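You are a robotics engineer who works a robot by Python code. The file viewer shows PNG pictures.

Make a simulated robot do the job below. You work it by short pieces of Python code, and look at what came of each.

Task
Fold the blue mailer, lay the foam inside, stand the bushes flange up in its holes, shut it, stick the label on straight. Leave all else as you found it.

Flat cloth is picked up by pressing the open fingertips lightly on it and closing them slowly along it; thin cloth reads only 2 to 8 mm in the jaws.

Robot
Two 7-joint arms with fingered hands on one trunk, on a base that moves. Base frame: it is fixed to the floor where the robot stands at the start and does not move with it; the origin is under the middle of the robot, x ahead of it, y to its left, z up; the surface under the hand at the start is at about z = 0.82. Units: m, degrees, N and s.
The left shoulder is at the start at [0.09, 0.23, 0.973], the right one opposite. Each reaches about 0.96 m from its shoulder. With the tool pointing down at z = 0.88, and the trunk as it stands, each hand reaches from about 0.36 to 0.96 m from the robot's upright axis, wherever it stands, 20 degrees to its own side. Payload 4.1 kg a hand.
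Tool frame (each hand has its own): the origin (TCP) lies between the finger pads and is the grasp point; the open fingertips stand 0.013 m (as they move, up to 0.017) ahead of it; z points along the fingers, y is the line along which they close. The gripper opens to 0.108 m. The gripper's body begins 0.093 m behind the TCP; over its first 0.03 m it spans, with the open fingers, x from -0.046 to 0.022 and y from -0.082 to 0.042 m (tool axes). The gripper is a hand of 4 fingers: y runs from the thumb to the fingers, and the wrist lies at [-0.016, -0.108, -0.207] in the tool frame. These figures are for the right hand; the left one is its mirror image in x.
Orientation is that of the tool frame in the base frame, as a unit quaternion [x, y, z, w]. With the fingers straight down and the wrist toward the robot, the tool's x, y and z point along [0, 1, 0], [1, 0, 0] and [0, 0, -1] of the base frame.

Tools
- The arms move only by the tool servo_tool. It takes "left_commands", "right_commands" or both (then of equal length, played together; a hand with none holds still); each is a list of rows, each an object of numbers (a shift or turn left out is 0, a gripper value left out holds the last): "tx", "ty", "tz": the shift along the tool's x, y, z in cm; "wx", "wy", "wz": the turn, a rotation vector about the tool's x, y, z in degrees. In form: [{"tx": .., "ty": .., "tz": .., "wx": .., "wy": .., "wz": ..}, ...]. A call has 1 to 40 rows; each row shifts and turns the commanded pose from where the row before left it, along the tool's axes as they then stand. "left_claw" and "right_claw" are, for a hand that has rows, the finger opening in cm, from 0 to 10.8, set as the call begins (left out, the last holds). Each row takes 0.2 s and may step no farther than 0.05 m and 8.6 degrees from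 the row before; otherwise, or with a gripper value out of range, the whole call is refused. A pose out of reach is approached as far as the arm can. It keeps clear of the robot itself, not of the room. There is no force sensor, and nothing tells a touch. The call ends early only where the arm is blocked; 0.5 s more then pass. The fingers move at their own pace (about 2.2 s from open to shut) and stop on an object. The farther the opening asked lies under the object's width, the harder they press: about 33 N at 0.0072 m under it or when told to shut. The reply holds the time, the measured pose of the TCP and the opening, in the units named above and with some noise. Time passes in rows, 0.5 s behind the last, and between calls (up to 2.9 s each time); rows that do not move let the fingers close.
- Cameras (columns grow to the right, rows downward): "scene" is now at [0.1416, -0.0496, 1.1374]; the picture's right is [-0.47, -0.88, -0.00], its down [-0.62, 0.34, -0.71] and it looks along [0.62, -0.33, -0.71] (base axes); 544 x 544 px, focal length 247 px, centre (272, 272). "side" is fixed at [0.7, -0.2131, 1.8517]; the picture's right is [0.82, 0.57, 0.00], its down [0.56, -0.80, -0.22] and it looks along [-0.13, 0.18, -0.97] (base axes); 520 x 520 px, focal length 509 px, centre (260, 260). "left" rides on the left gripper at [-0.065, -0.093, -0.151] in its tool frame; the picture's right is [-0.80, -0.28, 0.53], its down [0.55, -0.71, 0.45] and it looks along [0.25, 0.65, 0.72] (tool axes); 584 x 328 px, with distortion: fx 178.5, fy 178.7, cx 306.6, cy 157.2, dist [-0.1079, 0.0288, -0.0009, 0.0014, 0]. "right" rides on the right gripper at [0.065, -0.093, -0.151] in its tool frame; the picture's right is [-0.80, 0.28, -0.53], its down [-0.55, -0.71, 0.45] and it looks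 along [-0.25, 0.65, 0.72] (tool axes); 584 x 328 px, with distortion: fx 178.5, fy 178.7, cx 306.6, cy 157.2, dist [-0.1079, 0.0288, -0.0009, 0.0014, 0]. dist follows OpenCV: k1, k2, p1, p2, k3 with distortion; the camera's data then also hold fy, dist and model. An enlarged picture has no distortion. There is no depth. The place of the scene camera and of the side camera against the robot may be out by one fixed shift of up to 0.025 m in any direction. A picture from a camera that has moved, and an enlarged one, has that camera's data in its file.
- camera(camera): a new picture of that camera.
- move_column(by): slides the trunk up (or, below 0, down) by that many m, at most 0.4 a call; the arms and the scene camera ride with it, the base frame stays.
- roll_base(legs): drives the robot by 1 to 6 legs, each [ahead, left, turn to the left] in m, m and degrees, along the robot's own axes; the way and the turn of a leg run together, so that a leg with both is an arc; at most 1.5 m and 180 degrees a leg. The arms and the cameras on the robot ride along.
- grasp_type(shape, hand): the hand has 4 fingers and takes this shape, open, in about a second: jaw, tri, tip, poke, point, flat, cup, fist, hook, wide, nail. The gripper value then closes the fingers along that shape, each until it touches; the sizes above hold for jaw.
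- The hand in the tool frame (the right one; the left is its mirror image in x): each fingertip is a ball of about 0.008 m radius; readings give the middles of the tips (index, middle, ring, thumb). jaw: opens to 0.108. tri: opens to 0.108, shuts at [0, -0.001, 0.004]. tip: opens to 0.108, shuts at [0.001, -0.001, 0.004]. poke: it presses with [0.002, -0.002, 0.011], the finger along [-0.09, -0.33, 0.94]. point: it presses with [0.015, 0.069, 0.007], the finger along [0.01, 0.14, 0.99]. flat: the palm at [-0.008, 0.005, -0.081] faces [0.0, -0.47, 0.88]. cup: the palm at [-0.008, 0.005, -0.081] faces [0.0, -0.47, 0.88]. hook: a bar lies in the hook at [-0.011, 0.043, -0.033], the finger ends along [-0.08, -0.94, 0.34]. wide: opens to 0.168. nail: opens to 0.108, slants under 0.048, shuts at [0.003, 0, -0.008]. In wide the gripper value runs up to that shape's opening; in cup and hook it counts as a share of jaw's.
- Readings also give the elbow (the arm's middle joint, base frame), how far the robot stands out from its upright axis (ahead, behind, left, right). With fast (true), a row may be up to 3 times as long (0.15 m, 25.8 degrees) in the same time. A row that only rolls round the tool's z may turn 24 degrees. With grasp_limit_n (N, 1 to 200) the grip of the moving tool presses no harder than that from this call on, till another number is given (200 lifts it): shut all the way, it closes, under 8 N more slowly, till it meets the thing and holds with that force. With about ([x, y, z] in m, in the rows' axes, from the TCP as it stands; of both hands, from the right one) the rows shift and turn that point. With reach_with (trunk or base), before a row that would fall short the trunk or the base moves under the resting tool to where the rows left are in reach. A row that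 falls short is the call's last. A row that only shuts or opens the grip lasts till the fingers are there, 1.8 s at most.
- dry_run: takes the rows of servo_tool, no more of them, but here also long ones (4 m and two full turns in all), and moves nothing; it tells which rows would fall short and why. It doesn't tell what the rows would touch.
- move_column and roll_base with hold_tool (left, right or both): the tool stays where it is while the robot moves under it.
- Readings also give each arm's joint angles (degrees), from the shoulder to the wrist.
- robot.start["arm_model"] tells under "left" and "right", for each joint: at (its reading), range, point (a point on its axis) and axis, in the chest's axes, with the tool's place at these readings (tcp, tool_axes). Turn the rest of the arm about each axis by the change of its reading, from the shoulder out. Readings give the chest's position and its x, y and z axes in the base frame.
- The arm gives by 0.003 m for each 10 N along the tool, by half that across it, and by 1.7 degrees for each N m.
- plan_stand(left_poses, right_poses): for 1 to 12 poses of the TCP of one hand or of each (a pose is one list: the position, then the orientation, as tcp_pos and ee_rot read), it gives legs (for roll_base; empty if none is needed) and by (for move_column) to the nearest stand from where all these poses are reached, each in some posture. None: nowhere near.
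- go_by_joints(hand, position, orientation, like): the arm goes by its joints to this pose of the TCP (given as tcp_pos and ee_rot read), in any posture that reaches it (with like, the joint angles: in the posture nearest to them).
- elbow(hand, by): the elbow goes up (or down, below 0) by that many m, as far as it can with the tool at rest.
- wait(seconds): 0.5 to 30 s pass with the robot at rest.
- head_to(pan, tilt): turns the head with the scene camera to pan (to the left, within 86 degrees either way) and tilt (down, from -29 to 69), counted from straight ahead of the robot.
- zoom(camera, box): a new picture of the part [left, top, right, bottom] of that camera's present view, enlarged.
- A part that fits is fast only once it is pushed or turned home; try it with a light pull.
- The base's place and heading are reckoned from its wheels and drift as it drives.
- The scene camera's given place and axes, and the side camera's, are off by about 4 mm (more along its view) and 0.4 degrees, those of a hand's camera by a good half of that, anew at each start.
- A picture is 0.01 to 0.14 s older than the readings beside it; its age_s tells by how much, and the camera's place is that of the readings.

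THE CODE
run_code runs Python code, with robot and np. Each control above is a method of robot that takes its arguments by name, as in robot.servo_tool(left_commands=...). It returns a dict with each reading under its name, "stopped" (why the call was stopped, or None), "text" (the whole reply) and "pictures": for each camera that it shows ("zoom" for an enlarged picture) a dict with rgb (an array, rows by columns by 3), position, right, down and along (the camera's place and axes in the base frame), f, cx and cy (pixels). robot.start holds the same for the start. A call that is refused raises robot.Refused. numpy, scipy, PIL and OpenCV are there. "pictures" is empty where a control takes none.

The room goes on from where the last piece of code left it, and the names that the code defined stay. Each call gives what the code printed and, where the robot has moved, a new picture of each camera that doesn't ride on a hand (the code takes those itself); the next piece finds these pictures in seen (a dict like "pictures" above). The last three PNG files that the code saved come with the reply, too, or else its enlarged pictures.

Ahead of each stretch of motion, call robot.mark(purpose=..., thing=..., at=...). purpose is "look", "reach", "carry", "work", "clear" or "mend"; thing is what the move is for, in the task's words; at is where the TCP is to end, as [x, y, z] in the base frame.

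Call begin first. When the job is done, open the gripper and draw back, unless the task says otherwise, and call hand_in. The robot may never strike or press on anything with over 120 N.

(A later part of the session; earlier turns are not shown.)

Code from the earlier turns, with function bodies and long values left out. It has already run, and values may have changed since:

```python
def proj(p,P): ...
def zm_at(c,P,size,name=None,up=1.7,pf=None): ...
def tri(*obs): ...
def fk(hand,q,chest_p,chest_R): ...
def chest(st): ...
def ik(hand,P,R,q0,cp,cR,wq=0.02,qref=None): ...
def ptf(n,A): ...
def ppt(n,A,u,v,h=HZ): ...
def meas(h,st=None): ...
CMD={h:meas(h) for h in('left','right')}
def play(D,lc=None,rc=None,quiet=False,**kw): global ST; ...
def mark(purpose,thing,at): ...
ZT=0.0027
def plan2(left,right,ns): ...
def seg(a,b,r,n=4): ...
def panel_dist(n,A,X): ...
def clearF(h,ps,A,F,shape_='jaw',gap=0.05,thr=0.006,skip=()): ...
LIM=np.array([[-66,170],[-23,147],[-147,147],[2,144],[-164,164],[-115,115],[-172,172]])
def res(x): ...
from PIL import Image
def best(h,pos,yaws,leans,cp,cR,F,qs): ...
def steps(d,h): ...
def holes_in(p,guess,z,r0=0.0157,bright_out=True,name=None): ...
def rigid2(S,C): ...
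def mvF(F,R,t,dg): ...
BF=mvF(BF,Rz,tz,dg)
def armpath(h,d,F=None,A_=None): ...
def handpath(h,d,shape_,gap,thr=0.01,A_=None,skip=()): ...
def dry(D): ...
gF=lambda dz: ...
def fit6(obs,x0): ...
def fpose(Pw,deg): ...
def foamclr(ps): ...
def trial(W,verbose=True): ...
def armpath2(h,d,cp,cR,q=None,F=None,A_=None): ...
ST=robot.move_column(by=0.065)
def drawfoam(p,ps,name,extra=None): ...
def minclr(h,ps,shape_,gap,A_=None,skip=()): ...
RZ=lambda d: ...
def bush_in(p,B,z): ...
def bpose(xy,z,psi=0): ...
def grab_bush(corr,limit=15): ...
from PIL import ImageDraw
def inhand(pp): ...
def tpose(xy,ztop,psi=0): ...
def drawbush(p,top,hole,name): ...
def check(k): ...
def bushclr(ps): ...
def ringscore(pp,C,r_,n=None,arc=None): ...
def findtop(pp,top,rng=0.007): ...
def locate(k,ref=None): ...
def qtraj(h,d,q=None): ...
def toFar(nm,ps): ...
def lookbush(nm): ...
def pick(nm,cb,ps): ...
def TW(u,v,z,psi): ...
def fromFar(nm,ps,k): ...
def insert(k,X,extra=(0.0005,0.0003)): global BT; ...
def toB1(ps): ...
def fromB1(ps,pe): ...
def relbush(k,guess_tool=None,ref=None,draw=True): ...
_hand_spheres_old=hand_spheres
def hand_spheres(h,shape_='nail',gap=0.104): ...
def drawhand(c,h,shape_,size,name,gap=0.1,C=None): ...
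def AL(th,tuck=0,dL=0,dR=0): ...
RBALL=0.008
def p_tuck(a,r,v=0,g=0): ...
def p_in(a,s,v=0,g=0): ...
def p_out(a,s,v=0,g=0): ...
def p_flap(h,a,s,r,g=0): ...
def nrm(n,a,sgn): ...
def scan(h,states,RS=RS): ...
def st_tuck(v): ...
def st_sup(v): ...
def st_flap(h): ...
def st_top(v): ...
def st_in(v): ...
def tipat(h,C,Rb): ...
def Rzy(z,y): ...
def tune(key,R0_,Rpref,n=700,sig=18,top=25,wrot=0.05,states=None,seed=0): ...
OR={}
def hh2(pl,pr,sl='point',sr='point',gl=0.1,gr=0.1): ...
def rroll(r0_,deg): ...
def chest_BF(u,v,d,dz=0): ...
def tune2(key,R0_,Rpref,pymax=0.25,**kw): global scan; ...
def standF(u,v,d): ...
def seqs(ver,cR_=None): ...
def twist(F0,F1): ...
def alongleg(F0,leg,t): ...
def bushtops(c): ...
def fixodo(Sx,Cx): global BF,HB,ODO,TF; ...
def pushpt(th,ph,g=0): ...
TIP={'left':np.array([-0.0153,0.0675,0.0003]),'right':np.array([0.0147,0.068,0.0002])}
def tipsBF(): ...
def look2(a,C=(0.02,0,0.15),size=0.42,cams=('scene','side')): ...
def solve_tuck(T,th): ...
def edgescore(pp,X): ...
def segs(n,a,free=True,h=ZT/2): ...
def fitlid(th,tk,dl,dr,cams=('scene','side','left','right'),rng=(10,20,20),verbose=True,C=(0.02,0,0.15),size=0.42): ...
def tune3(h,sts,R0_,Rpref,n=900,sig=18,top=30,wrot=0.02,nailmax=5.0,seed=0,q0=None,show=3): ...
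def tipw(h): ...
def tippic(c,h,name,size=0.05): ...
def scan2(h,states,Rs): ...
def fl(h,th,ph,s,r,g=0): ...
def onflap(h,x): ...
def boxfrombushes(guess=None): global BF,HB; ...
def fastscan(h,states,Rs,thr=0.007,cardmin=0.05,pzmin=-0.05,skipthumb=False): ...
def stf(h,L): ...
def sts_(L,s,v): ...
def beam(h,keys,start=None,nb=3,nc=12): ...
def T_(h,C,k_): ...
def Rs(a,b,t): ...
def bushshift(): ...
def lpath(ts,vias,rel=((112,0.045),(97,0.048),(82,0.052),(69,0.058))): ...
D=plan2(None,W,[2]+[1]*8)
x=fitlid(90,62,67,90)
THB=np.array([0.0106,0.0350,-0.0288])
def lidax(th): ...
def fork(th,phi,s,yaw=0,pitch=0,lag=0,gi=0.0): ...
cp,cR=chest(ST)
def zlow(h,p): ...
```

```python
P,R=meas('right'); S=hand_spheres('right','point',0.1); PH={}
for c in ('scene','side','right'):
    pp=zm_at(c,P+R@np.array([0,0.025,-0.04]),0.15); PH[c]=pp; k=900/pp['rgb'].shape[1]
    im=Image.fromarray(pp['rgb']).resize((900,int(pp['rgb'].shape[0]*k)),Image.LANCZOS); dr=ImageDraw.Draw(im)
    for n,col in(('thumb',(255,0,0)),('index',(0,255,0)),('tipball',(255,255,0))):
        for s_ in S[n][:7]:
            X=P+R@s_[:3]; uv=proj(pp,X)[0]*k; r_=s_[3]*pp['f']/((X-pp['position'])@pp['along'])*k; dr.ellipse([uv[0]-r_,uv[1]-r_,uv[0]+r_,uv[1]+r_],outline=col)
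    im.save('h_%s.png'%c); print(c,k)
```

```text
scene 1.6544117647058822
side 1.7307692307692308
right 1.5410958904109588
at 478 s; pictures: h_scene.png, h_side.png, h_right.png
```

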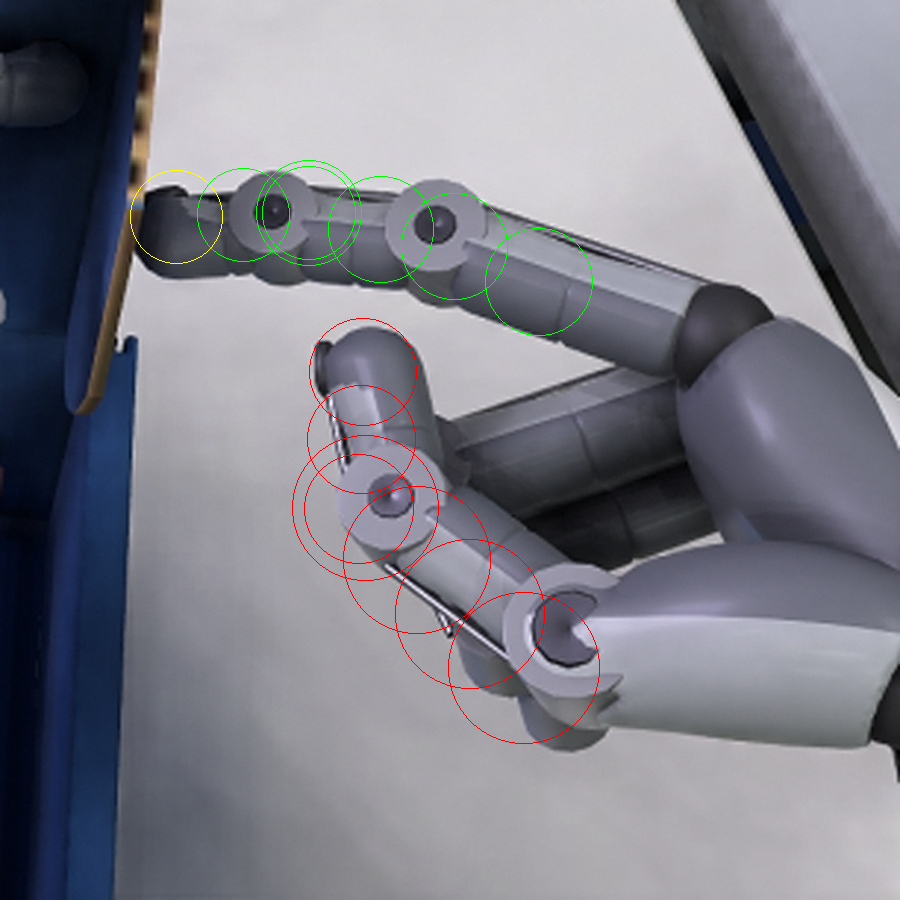

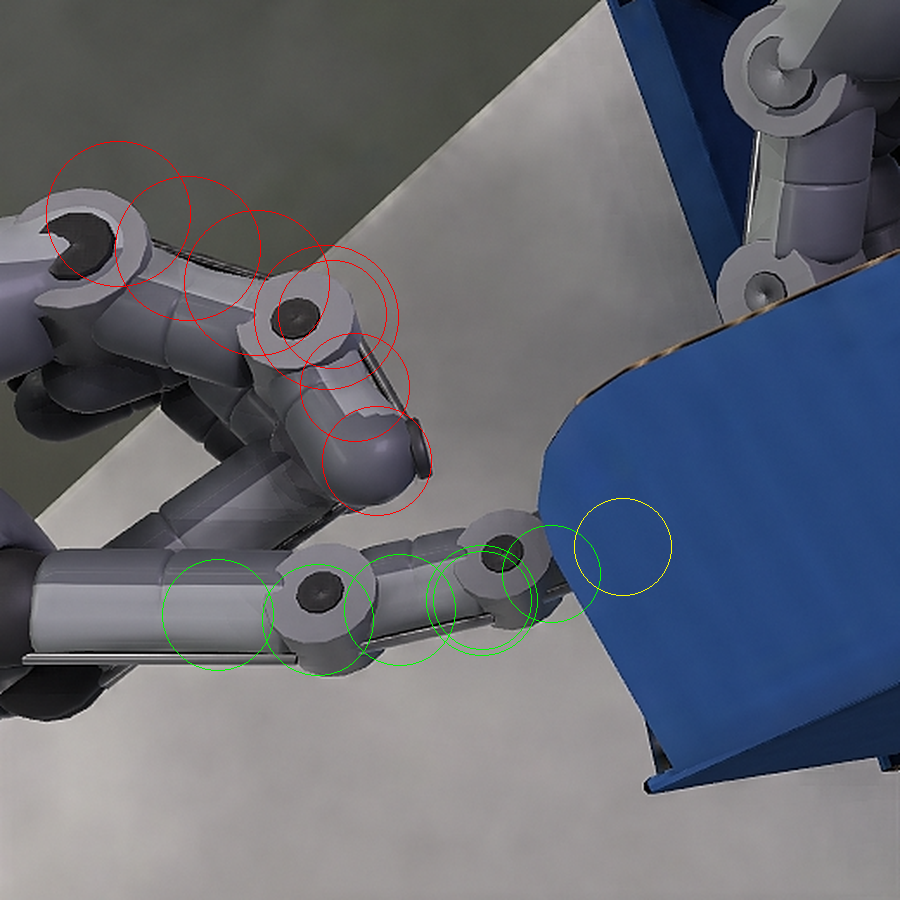

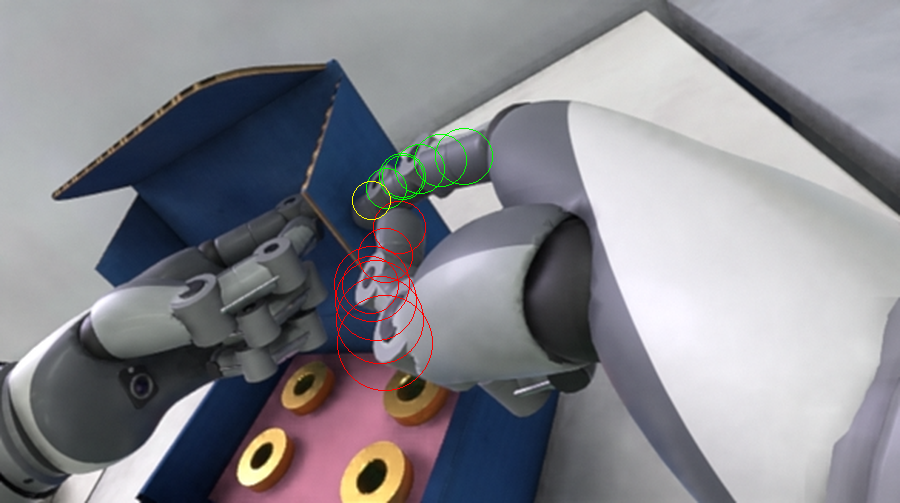

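```python
ks={'scene':1.6544117647058822,'side':1.7307692307692308}
pts={'DIP':((272,212),(503,552)),'PIP':((437,224),(320,592)),'tIP':((390,495),(295,318)),'tMCP':((570,628),(80,245)),'ttip':((374,374),(367,457))}
def ray(pp,uv): d=pp['along']+pp['right']*(uv[0]-pp['cx'])/pp['f']+pp['down']*(uv[1]-pp['cy'])/pp['f']; return np.array(pp['position']),d/np.linalg.norm(d)
def tri2(rs):
    M=sum(np.eye(3)-np.outer(d,d) for o,d in rs); b=sum((np.eye(3)-np.outer(d,d))@o for o,d in rs); X=np.linalg.solve(M,b); return X,[round(np.linalg.norm(np.cross(X-o,d))*1000,1) for o,d in rs]
for n,(a,b) in pts.items():
    X,e=tri2([ray(PH['scene'],np.array(a)/ks['scene']),ray(PH['side'],np.array(b)/ks['side'])]); print(n,((X-P)@R).round(4),e)
print(BF.R.T@R[:,0])
```

```text
DIP [ 0.0221  0.0626 -0.0182] [np.float64(0.3), np.float64(0.3)]
PIP [ 0.0223  0.0549 -0.0448] [np.float64(0.4), np.float64(0.4)]
tIP [ 0.0167  0.0093 -0.0303] [np.float64(0.2), np.float64(0.2)]
tMCP [ 0.0162 -0.0183 -0.0545] [np.float64(0.6), np.float64(0.6)]
ttip [ 0.0113  0.0347 -0.0302] [np.float64(0.4), np.float64(0.4)]
[-0.0955  0.2972  0.95  ]
at 478 s; pictures: none, as the robot has not moved
```

```python
import linecache,re
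src=[]
for k_,v in list(linecache.cache.items()):
    if k_.startswith('code') and len(v)>2:
        t=''.join(v[2]); m=re.search(r'^def ray\(p,uv\):.*?(?=^\S)',t,re.S|re.M)
        if m: src.append((int(k_[4:]),m.group(0)))
src.sort(); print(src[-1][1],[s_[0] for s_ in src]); ray2=ray; exec(src[-1][1])
print(tri((PH['scene'],np.array((272,212))/ks['scene']),(PH['side'],np.array((503,552))/ks['side'])))
def hand_spheres(h,shape_='nail',gap=0.104):
    if shape_!='point': return _hand_spheres_old(h,shape_,gap)
    S=_hand_spheres_old(h,'tip',0.1); sx=1 if h=='left' else -1
    for k_,v in dict(tipball=[(-0.0145,0.0668,0.0003,0.008)],index=seg((-0.0142,0.0655,-0.007),(-0.014,0.0635,-0.018),0.0078,3)+seg((-0.014,0.061,-0.027),(-0.0135,0.0555,-0.045),0.008,3)+seg((-0.012,0.05,-0.055),(-0.008,0.03,-0.085),0.009),
        thumb=seg((-0.0108,0.0347,-0.0293),(-0.008,0.0095,-0.0303),0.0082,5)+seg((-0.007,0.002,-0.037),(-0.005,-0.018,-0.0545),0.0105,4)+seg((-0.008,-0.022,-0.062),(-0.007,-0.036,-0.105),0.016)).items():
        v=np.array(v,float); v[:,0]*=sx; S[k_]=v
    return S
def fork(th,phi,s,yaw=0,pitch=0,lag=0,gi=0.0,gt=0.0):
    es,en,H=lidax(th); es2,en2,_=lidax(th+lag); ev=np.array([0,1.,0])
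    z=ev*np.cos(np.radians(yaw))+en2*np.sin(np.radians(yaw)); y=-ev*np.sin(np.radians(yaw))+en2*np.cos(np.radians(yaw))
    z=z*np.cos(np.radians(pitch))-es2*np.sin(np.radians(pitch)); Rb=np.stack([np.cross(y,z),y,z],1)
    a=AL(th,63,phi,phi); S=hand_spheres('right','point',0.1); I=np.vstack([S['tipball'],S['index']]); T=S['thumb']; tb=S['tipball'][0,:3]
    n,v=0.03,-0.13
    def pts(S_,n,v): return H+es*s+en*n+ev*v+(S_[:,:3]-tb)@Rb.T
    n=0.014
    for it in range(3):
        v=-0.13
        while (panel_dist('dR',a,pts(T,n,v))-T[:,3]).min()>gt and v<-0.06: v+=0.00025
        n=0.03
        while (panel_dist('lid',a,pts(I,n,v))-I[:,3]).min()>gi and n>0.004: n-=0.00025
    d=panel_dist('dR',a,pts(T,n,v))-T[:,3]; j=d.argmin(); C=pts(T,n,v)[j]-H
    return (BF.w(H+es*s+en*n+ev*v)-BF.R@Rb@tb,BF.R@Rb),dict(n=round(n,4),v=round(v,4),j=int(j),ts=round(C@es,3),tr=round(-C@en,3)),a
for yaw,pitch in ((0,30),(8,30),(8,38)):
  print('yaw',yaw,'pitch',pitch); q=np.array(ST['right_joint angles'])
  for th,lag in ((90,-10),(75,0),(60,5),(50,10),(42,15),(35,22)):
    p,r,a=fork(th,96,0.10,yaw,pitch,lag); q,e1,e2=ik('right',p[0],p[1],q,cp,cR)
    print('  ',th,lag,r,q.round(0),round(e1,1),zlow('right',p),[c for c in clearF('right',p,a,BF,'point',0.1,0.008) if c[0] not in('tipball','index')])
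```

```text
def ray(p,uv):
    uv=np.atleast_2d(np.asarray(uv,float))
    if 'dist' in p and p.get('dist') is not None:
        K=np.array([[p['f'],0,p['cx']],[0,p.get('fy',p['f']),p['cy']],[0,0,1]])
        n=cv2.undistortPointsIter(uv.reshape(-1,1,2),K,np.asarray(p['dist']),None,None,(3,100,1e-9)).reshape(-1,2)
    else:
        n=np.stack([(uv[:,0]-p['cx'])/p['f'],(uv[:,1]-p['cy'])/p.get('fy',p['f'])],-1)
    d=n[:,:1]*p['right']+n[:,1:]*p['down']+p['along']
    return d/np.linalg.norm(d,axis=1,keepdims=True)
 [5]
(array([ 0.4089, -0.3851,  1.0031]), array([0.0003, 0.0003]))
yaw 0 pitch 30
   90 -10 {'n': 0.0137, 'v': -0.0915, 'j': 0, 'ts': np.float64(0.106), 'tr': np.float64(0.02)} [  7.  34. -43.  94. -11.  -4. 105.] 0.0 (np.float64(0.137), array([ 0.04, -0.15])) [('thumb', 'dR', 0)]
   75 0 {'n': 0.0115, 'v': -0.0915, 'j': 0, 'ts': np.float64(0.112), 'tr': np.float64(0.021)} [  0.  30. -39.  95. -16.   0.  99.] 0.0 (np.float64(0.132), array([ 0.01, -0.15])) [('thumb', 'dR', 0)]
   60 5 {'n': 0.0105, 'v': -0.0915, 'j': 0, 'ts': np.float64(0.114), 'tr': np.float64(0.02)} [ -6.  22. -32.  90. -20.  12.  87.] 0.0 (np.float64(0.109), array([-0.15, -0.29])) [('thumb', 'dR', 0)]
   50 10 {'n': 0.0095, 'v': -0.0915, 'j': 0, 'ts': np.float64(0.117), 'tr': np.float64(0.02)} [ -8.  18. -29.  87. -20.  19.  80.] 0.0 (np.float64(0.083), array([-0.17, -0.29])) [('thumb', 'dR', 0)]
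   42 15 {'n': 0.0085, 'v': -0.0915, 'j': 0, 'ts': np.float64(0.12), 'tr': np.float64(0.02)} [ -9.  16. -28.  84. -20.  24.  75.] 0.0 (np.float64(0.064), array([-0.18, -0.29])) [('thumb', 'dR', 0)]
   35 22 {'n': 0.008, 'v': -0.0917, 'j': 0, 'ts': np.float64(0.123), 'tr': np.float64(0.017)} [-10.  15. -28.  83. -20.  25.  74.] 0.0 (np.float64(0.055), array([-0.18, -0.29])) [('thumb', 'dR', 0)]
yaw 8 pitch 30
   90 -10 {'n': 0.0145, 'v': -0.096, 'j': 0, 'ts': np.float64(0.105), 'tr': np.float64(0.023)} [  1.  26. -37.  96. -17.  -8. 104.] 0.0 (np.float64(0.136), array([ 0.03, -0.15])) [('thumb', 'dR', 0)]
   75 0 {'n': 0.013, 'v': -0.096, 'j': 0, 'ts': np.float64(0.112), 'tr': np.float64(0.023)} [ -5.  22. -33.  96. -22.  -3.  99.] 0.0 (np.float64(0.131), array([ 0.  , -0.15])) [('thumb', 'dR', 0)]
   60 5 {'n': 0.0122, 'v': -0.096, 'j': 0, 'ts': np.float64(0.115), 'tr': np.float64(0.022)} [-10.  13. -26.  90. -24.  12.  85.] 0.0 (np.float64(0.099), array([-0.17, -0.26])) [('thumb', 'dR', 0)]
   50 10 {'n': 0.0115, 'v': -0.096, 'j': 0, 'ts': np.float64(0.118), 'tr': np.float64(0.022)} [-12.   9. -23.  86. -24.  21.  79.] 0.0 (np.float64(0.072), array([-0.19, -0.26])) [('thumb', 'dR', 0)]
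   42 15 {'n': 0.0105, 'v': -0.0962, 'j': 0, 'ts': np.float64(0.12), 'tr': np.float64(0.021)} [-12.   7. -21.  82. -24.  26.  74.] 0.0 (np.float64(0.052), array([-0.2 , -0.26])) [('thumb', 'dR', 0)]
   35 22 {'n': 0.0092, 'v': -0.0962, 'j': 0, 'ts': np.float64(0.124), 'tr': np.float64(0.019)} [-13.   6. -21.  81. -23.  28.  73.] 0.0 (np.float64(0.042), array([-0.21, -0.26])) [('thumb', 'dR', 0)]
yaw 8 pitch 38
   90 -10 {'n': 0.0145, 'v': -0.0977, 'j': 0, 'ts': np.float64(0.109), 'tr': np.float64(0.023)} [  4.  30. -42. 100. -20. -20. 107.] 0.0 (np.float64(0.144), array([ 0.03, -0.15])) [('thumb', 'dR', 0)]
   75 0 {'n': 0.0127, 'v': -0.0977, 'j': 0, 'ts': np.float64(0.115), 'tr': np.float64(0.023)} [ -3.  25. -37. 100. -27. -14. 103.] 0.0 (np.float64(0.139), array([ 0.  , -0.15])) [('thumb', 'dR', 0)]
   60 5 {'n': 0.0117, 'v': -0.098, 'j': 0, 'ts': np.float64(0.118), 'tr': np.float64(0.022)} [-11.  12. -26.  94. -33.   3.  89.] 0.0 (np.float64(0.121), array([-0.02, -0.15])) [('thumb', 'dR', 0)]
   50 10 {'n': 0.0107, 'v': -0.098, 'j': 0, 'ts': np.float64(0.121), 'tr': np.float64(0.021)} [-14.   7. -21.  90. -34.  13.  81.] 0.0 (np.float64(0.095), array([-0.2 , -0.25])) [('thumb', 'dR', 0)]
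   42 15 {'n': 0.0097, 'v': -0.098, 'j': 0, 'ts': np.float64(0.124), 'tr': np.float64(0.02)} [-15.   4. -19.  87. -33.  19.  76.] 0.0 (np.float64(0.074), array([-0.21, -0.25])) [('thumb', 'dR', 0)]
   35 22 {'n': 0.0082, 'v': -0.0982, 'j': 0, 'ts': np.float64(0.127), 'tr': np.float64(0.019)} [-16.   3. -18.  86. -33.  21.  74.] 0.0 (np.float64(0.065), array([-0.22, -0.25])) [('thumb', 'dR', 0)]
at 478 s; pictures: none, as the robot has not moved
```

```python
FY,FP,FS=10,35,0.10
pf,info,_=fork(90,66,FS,FY,FP,-10,gi=0.003,gt=0.003); print(info); Rf=BF.R.T@pf[1]; Cf=BF.l(pf[0]+pf[1]@TIP['right']); print(Cf)
WR=[CMD['right']]+[T_('right',p_flap('right',AL(90,62,67,p),0.1,r)+np.array([0,0,0.002]),'R2') for p,r in ((107,0.043),(117,0.043),(127,0.042),(127,0.042),(108,0.043),(88,0.043),(68,0.04))]
WR+=[T_('right',np.array(c),Rs(OR['R2'],Rf,t)) for c,t in (((0.062,-0.143,0.172),0.3),((0.088,-0.136,0.172),0.7))]+[pf]
DR=plan2(None,WR,[2,1,1,1,1,1,1,1,2,2,2])['right']
WL=[T_('left',np.array(c),Rs(OR['L3'],OR['L4'],t)) for c,t in (((0.048,-0.07,0.162),0.05),((0.005,0.0,0.166),0.4),((-0.012,0.09,0.172),0.8),((-0.004,0.148,0.175),1),((0.025,0.153,0.176),1))]+[T_('left',p_flap('left',AL(90,62,66),0.105,0.04,0.004),'L4')]
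DL=plan2(WL,None,[2,3,3,3,2,2])['left']
D={'left':DL,'right':DR}; print(len(DL),len(DR),dry(D),steps(DL,'left'),steps(DR,'right'))
print(handpath('left',DL,'point',0.1,0.008,AL(90,62,66,95))); print(armpath('left',DL,A_=AL(90,62,66,66)))
print(handpath('right',DR[9:],'point',0.1,0.006,AL(90,62,66,66))); print(armpath('right',DR,A_=AL(90,62,66,66)))
print([hh2(a,b) for a,b in zip(DL,DR)])
print([clearF('left',DL[i],AL(90,62,66,p),BF,'point',0.1,0.012) for i,p in ((1,97),(2,107),(3,117),(4,127))])
```

```text
{'n': 0.004, 'v': -0.129, 'j': 4, 'ts': np.float64(0.101), 'tr': np.float64(0.059)}
[ 0.0875 -0.1292  0.1719]
15 15 every row is in reach (np.float64(0.0333), np.float64(2.4)) (np.float64(0.0159), np.float64(5.3))
([(13, [('tipball', 'dL', 7)]), (14, [('tipball', 'dL', 4)])], 56)
{'card': 45, 'lid': 96, 'margin': (23, 4), 'err': np.float64(0.0), 'q': [58.0, 59.0, -102.0, 112.0, 138.0, 31.0, 18.0], 'steps': (np.float64(0.0333), np.float64(2.4)), 'n': 15}
([(5, [('thumb', 'dR', 3)])], 504)
{'card': 542, 'lid': 110, 'margin': (43, 4), 'err': np.float64(0.0), 'q': [-2.0, 30.0, -36.0, 101.0, -18.0, -15.0, 103.0], 'steps': (np.float64(0.0159), np.float64(5.3)), 'n': 15}
[25, 34, 43, 61, 84, 115, 159, 202, 240, 268, 282, 283, 280, 271, 256]
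[[], [], [], []]
at 478 s; pictures: scene, side
```

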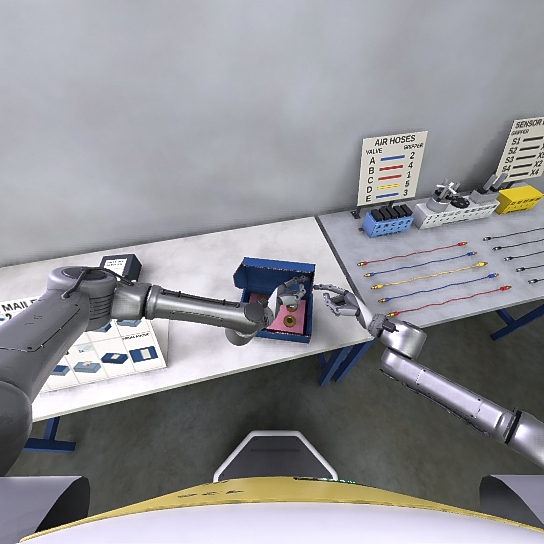

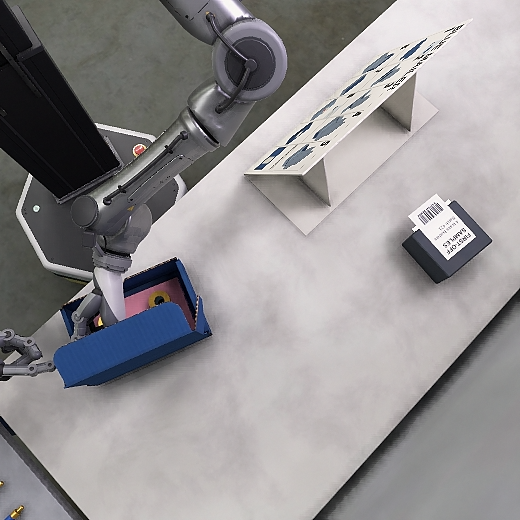

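```python
pf=T_('right',np.array([0.0995,-0.126,0.173]),Rf); print(clearF('right',pf,AL(90,62,66,66),BF,'point',0.1,0.012),clearF('right',pf,AL(91.5,62,66,63),BF,'point',0.1,0.012))
WR=WR[:-3]+[T_('right',np.array(c),Rs(OR['R2'],Rf,t)) for c,t in (((0.062,-0.143,0.172),0.3),((0.090,-0.139,0.173),0.7))]+[pf]
DR=plan2(None,WR,[2,1,1,1,1,1,1,1,2,2,2])['right']
D={'left':DL,'right':DR}; print(dry(D),handpath('right',DR[9:],'point',0.1,0.006,AL(90,62,66,66)))
mark('work','mailer: crease the right dust flap, take up both flaps',DR[-1][0]); play(D)
x=fitlid(90,62,66,66); print(onflap('left',x), tipsBF()); look2(AL(*x),cams=('scene','side','right')); bushshift()
```

```text
[('thumb', 'dR', 2), ('curled', 'dR', 12)] [('thumb', 'dR', -2), ('curled', 'dR', 9), ('tipball', 'dR', 12)]
every row is in reach ([(5, [('thumb', 'dR', 2)])], 505)
t 482.5 rows 15
left BF [-0.0168  0.129   0.1726] err mm [1.9 2.6 0.2] deg [ 0.2 -0.1 -0.2] gap 0.0 point q [58.5, 59.1, -102.2, 112.6, 137.3, 31.1, 18.5] elbow [-0.28  0.48  0.53]
right BF [ 0.0347 -0.1214  0.148 ] err mm [ 0.6  1.3 -1.4] deg [ 0.3  0.  -0.4] gap 0.0001 point q [0.2, 29.8, -36.8, 99.6, -16.9, -14.3, 103.7] elbow [-0.4  -0.47  0.26]
theta,tuck,dL,dR [90.5, 67.0, 65.0, 66.0]
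{'s': np.float64(0.1047), 'r': np.float64(0.04), 'gap': np.float64(0.0062)} {'left': array([0.0515, 0.1422, 0.1763]), 'right': array([ 0.1003, -0.1243,  0.1717])}
[0.034 0.052 0.04 ] 60 [0.7 1.  0. ]
[ 0.032 -0.053  0.04 ] 59 [1.4 1.2 0. ]
[-0.024  0.053  0.04 ] 60 [0.2 1.  0. ]
[-0.025 -0.05   0.04 ] 60 [0.5 0.1 0. ]
at 483 s; pictures: scene, side, a_scene.png, a_side.png, a_right.png
```

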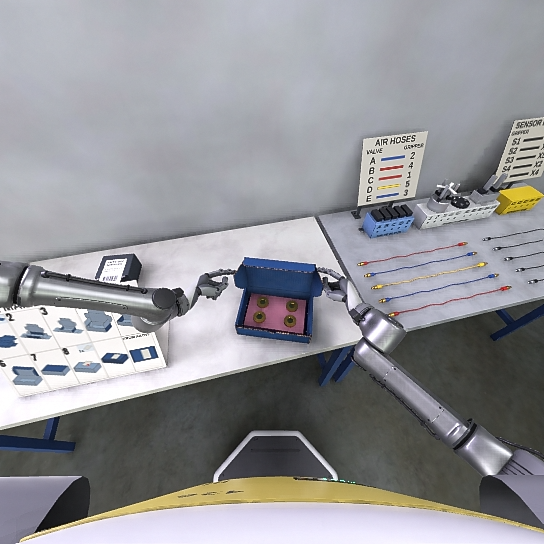

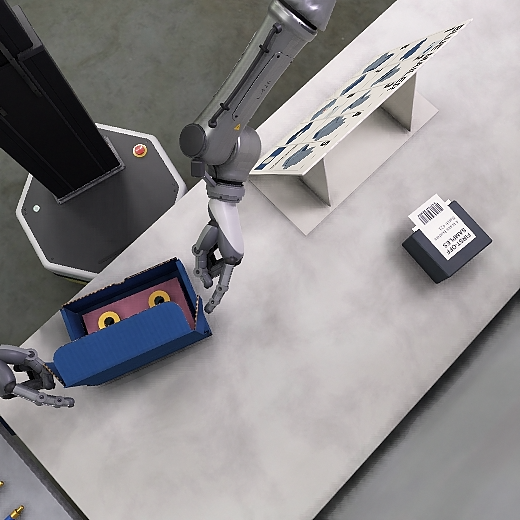

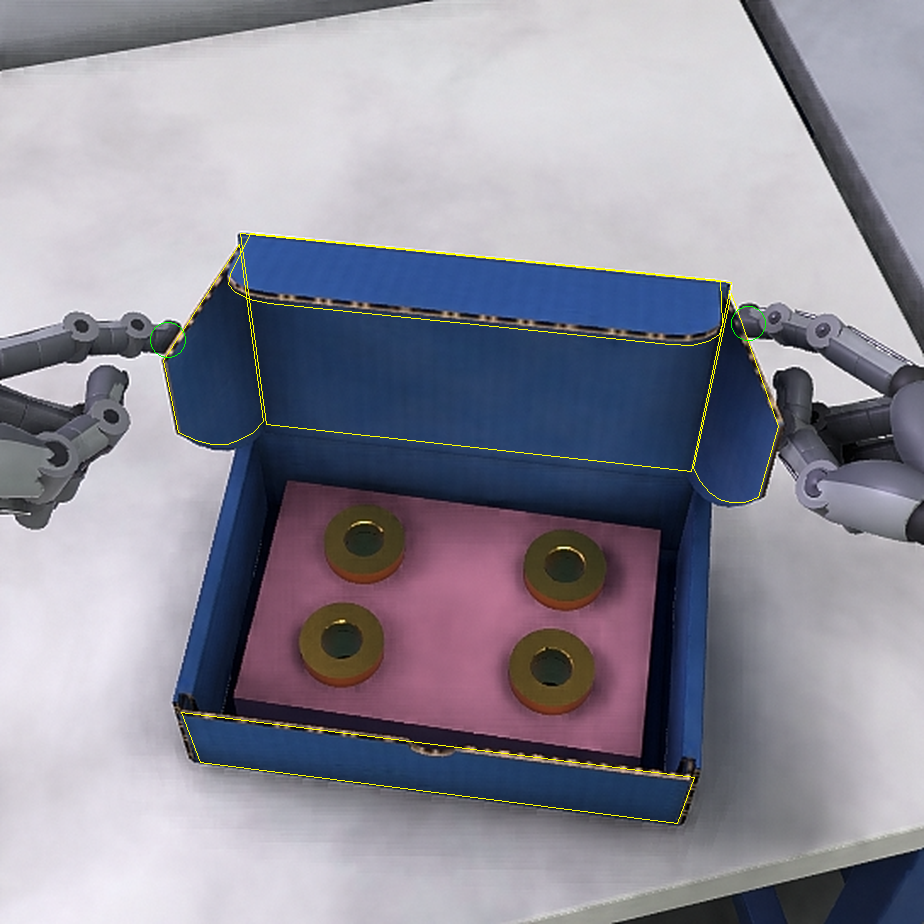

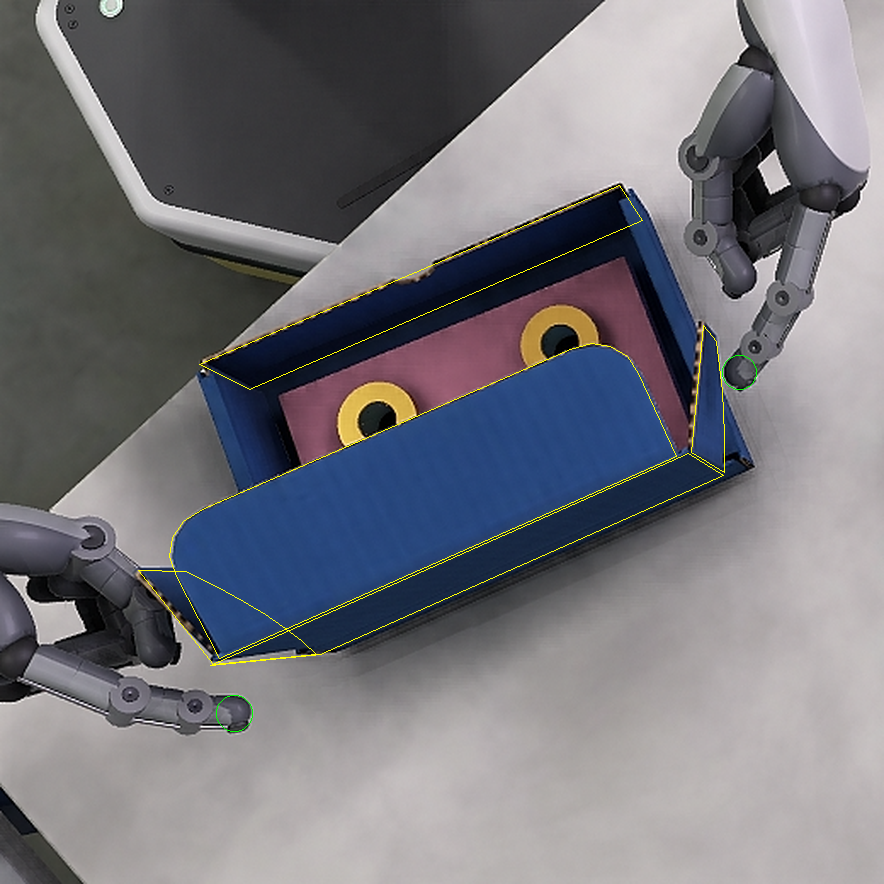

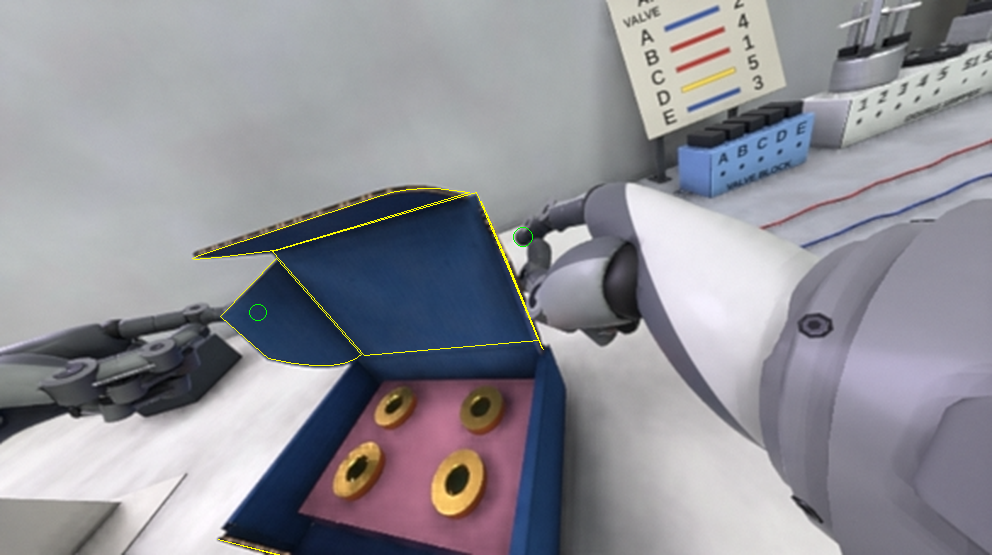

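```python
boxfrombushes()
def lagf(th): return float(np.interp(th,[35,42,50,60,75,90],[22,15,10,5,0,-10]))
def forkp(th,phi,gi=0.0): return fork(th,phi,FS,FY,FP,lagf(th),gi=gi)[0]
seq=[(89,82,0.003),(87,95,0.001),(81,98,0),(74,98,0),(67,98,0)]
WR=[forkp(t,p,g) for t,p,g in seq]
WL=[T_('left',p_flap('left',AL(t,62,p+4),0.105,0.04),'L4') for t,p,g in seq]
D=plan2(WL,WR,[2,1,1,1,1]); print(dry(D),steps(D['left'],'left'),steps(D['right'],'right'))
print([BF.l(p[0]+p[1]@TIP['right']).round(4).tolist() for p in D['right']])
print(armpath('left',D['left'],A_=AL(70,62,96,96)),[clearF('left',w,AL(t,62,p,p),BF,'point',0.1,0.008) for w,(t,p,g) in zip(WL,seq)])
```

```text
moved 0.2 [0.8 0.8 0. ] res 0.0007
every row is in reach (np.float64(0.0138), np.float64(0.1)) (np.float64(0.0124), np.float64(4.7))
[[0.0957, -0.1188, 0.1724], [0.094, -0.1094, 0.1721], [0.0935, -0.0989, 0.1727], [0.0817, -0.0977, 0.1733], [0.0686, -0.0979, 0.1725], [0.0559, -0.0979, 0.1701]]
{'card': 56, 'lid': 119, 'margin': (23, 5), 'err': np.float64(0.0), 'q': [55.0, 56.0, -104.0, 116.0, 138.0, 39.0, 14.0], 'steps': (np.float64(0.0138), np.float64(0.1)), 'n': 6} [[('index', 'dL', 3), ('tipball', 'dL', -3)], [('index', 'dL', 4), ('tipball', 'dL', -3)], [('index', 'dL', 4), ('tipball', 'dL', -3)], [('index', 'dL', 4), ('tipball', 'dL', -3)], [('index', 'dL', 4), ('tipball', 'dL', -3)]]
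at 483 s; pictures: scene, side, 2982_zoom.png
```

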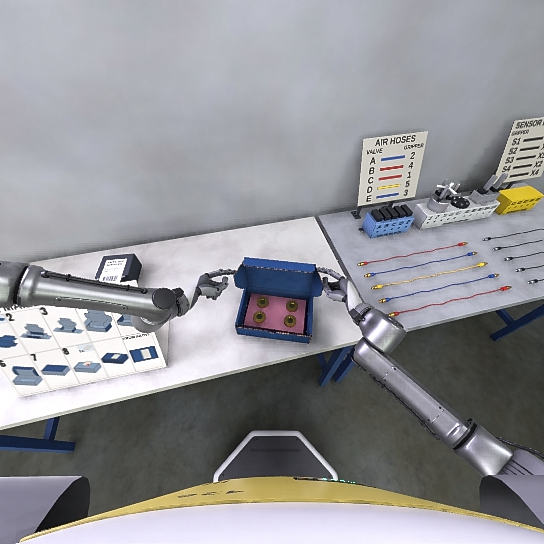

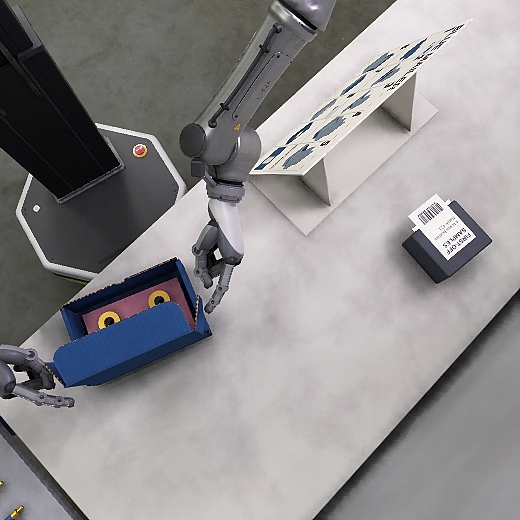

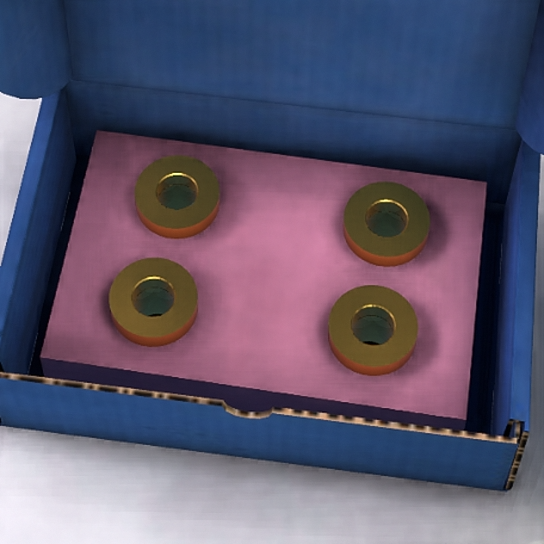

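```python
for i,du in ((0,0.004),(1,0.002)): WR[i]=(WR[i][0]+BF.R@np.array([du,0,0]),WR[i][1])
D=plan2(WL,WR,[2,1,2,1,1]); mark('work','mailer: shut the lid with the dust flaps in',D['right'][-1][0]); play(D)
x=fitlid(68,62,96,96); print(onflap('left',x), tipsBF()); look2(AL(*x),cams=('scene','side','right'))
```

```text
t 484.5 rows 7
left BF [-0.0655  0.1023  0.1476] err mm [ 1.7  3.4 -0.3] deg [-0.1 -0.  -0.1] gap 0.1038 point q [54.0, 56.8, -103.5, 116.4, 137.0, 38.2, 13.7] elbow [-0.29  0.47  0.5 ]
right BF [-0.0032 -0.0945  0.1322] err mm [ 1.   0.1 -3. ] deg [-0.1  0.  -0.1] gap 0.0001 point q [-9.2, 15.0, -28.1, 95.2, -29.0, -0.9, 93.0] elbow [-0.48 -0.39  0.23]
theta,tuck,dL,dR [71.0, 62.0, 98.0, 97.0]
{'s': np.float64(0.1007), 'r': np.float64(0.0465), 'gap': np.float64(0.003)} {'left': array([0.0016, 0.1171, 0.151 ]), 'right': array([ 0.0578, -0.0988,  0.1689])}
at 485 s; pictures: scene, side, a_scene.png, a_side.png, a_right.png
```

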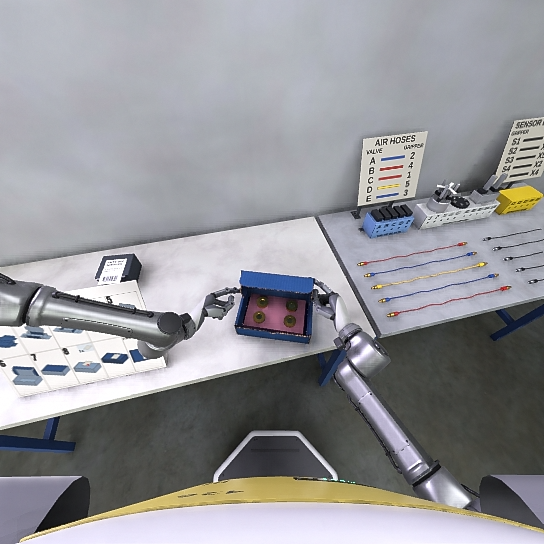

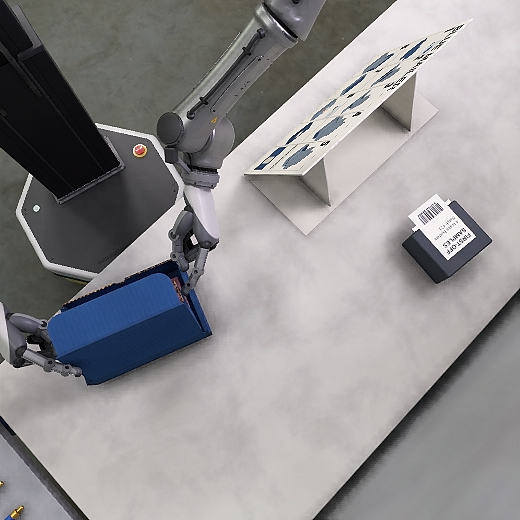

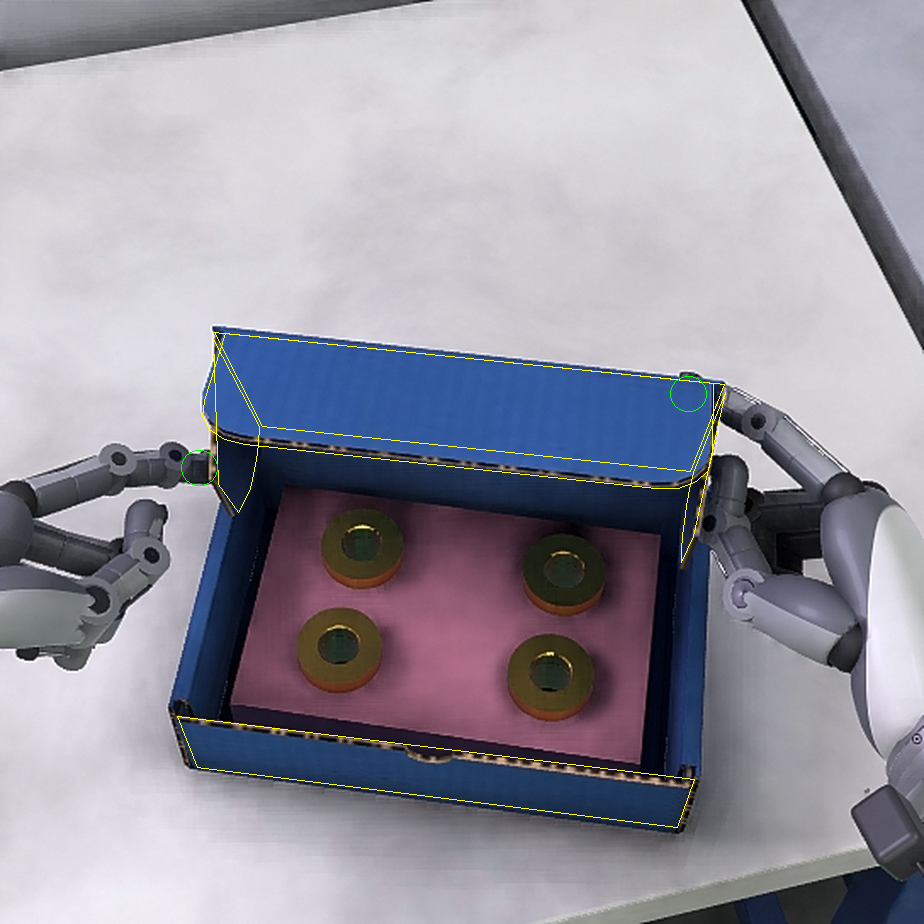

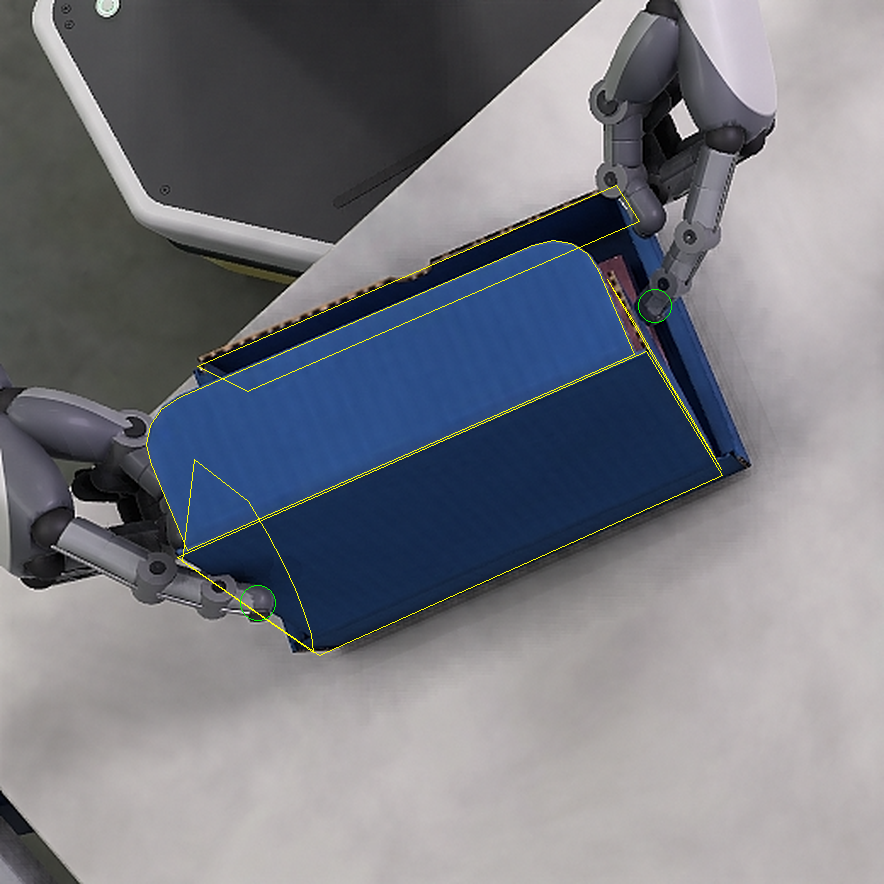

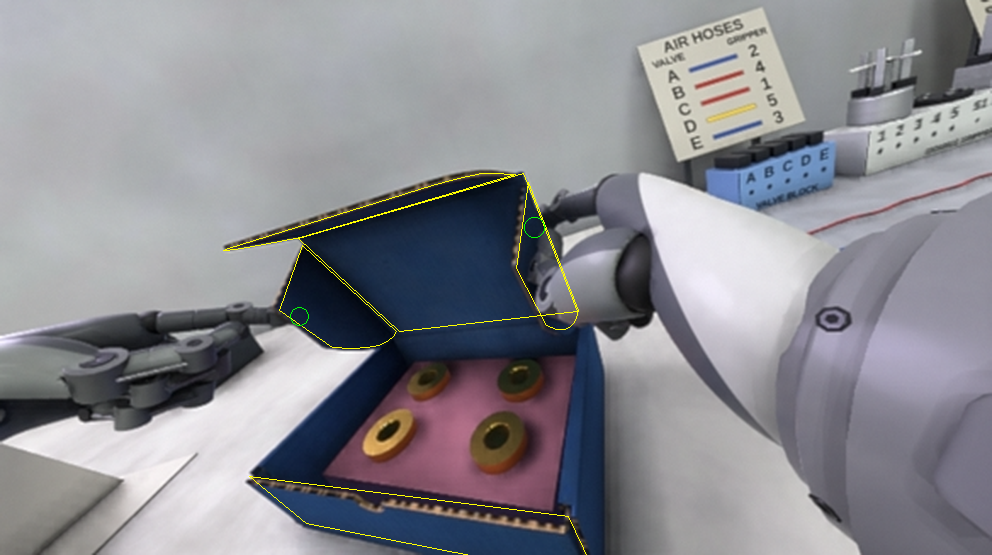

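```python
boxfrombushes()
seq=[61,55,49,44,39]
WR=[forkp(t,98) for t in seq]; WL=[T_('left',p_flap('left',AL(t+3,62,102),0.105,0.041),'L4') for t in seq]
D=plan2(WL,WR,[1]*5); print(dry(D),steps(D['left'],'left'),steps(D['right'],'right'))
print(armpath('left',D['left'],A_=AL(45,62,96,96)),clearF('left',WL[-1],AL(42,62,96,96),BF,'point',0.1,0.012),clearF('right',WR[-1],AL(42,62,96,96),BF,'point',0.1,0.012),zlow('right',WR[-1]),zlow('left',WL[-1]))
```

```text
moved -0.2 [-0.2  0.6  0. ] res 0.0008
every row is in reach (np.float64(0.0119), np.float64(0.2)) (np.float64(0.0113), np.float64(4.0))
{'card': 74, 'lid': 113, 'margin': (27, 5), 'err': np.float64(0.0), 'q': [48.0, 54.0, -104.0, 113.0, 131.0, 40.0, 15.0], 'steps': (np.float64(0.0119), np.float64(0.2)), 'n': 5} [('index', 'dL', 2), ('tipball', 'dL', -4)] [('index', 'lid', -5), ('index', 'dR', -3), ('thumb', 'dR', 0), ('tipball', 'lid', -4), ('tipball', 'dR', 6)] (np.float64(0.059), array([-0.21, -0.25])) (np.float64(0.088), array([-0.08,  0.16]))
at 485 s; pictures: scene, side, 3002_zoom.png
```

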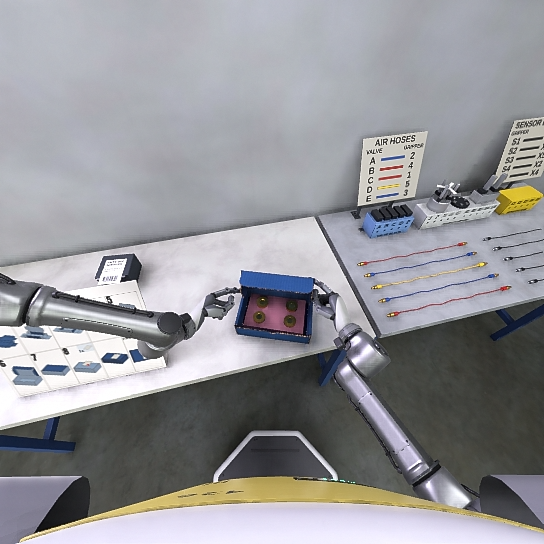

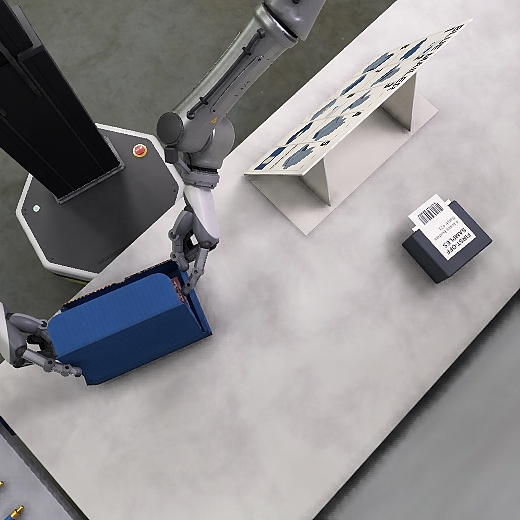

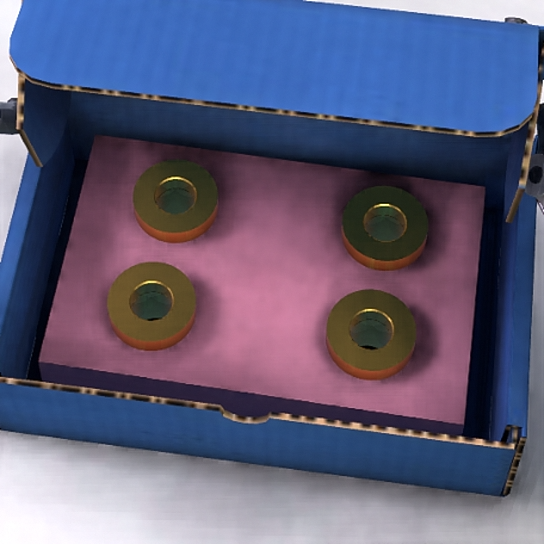

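```python
mark('work','mailer: shut the lid with the dust flaps in',D['right'][-1][0]); play(D)
x=fitlid(43,62,96,96); print(onflap('left',x), tipsBF()); look2(AL(*x),C=(0,0,0.09),size=0.38,cams=('scene','side','right'))
```

```text
t 486.1 rows 5
left BF [-0.0925  0.1016  0.1053] err mm [ 2.   2.9 -0.9] deg [-0.1 -0.1 -0.1] gap 0.0 point q [47.5, 54.7, -103.1, 113.2, 130.0, 39.0, 15.4] elbow [-0.31  0.47  0.46]
right BF [-0.0392 -0.0947  0.097 ] err mm [ 1.1  0.1 -0.6] deg [-0.1 -0.   0.2] gap 0.0001 point q [-15.6, 1.4, -16.7, 83.9, -32.5, 24.0, 75.7] elbow [-0.52 -0.31  0.23]
theta,tuck,dL,dR [46.0, 50.0, 75.0, 90.0]
{'s': np.float64(0.1004), 'r': np.float64(0.0491), 'gap': np.float64(-0.0192)} {'left': array([-0.0257,  0.1145,  0.1092]), 'right': array([ 0.0111, -0.0975,  0.1441])}
at 486 s; pictures: scene, side, a_scene.png, a_side.png, a_right.png
```

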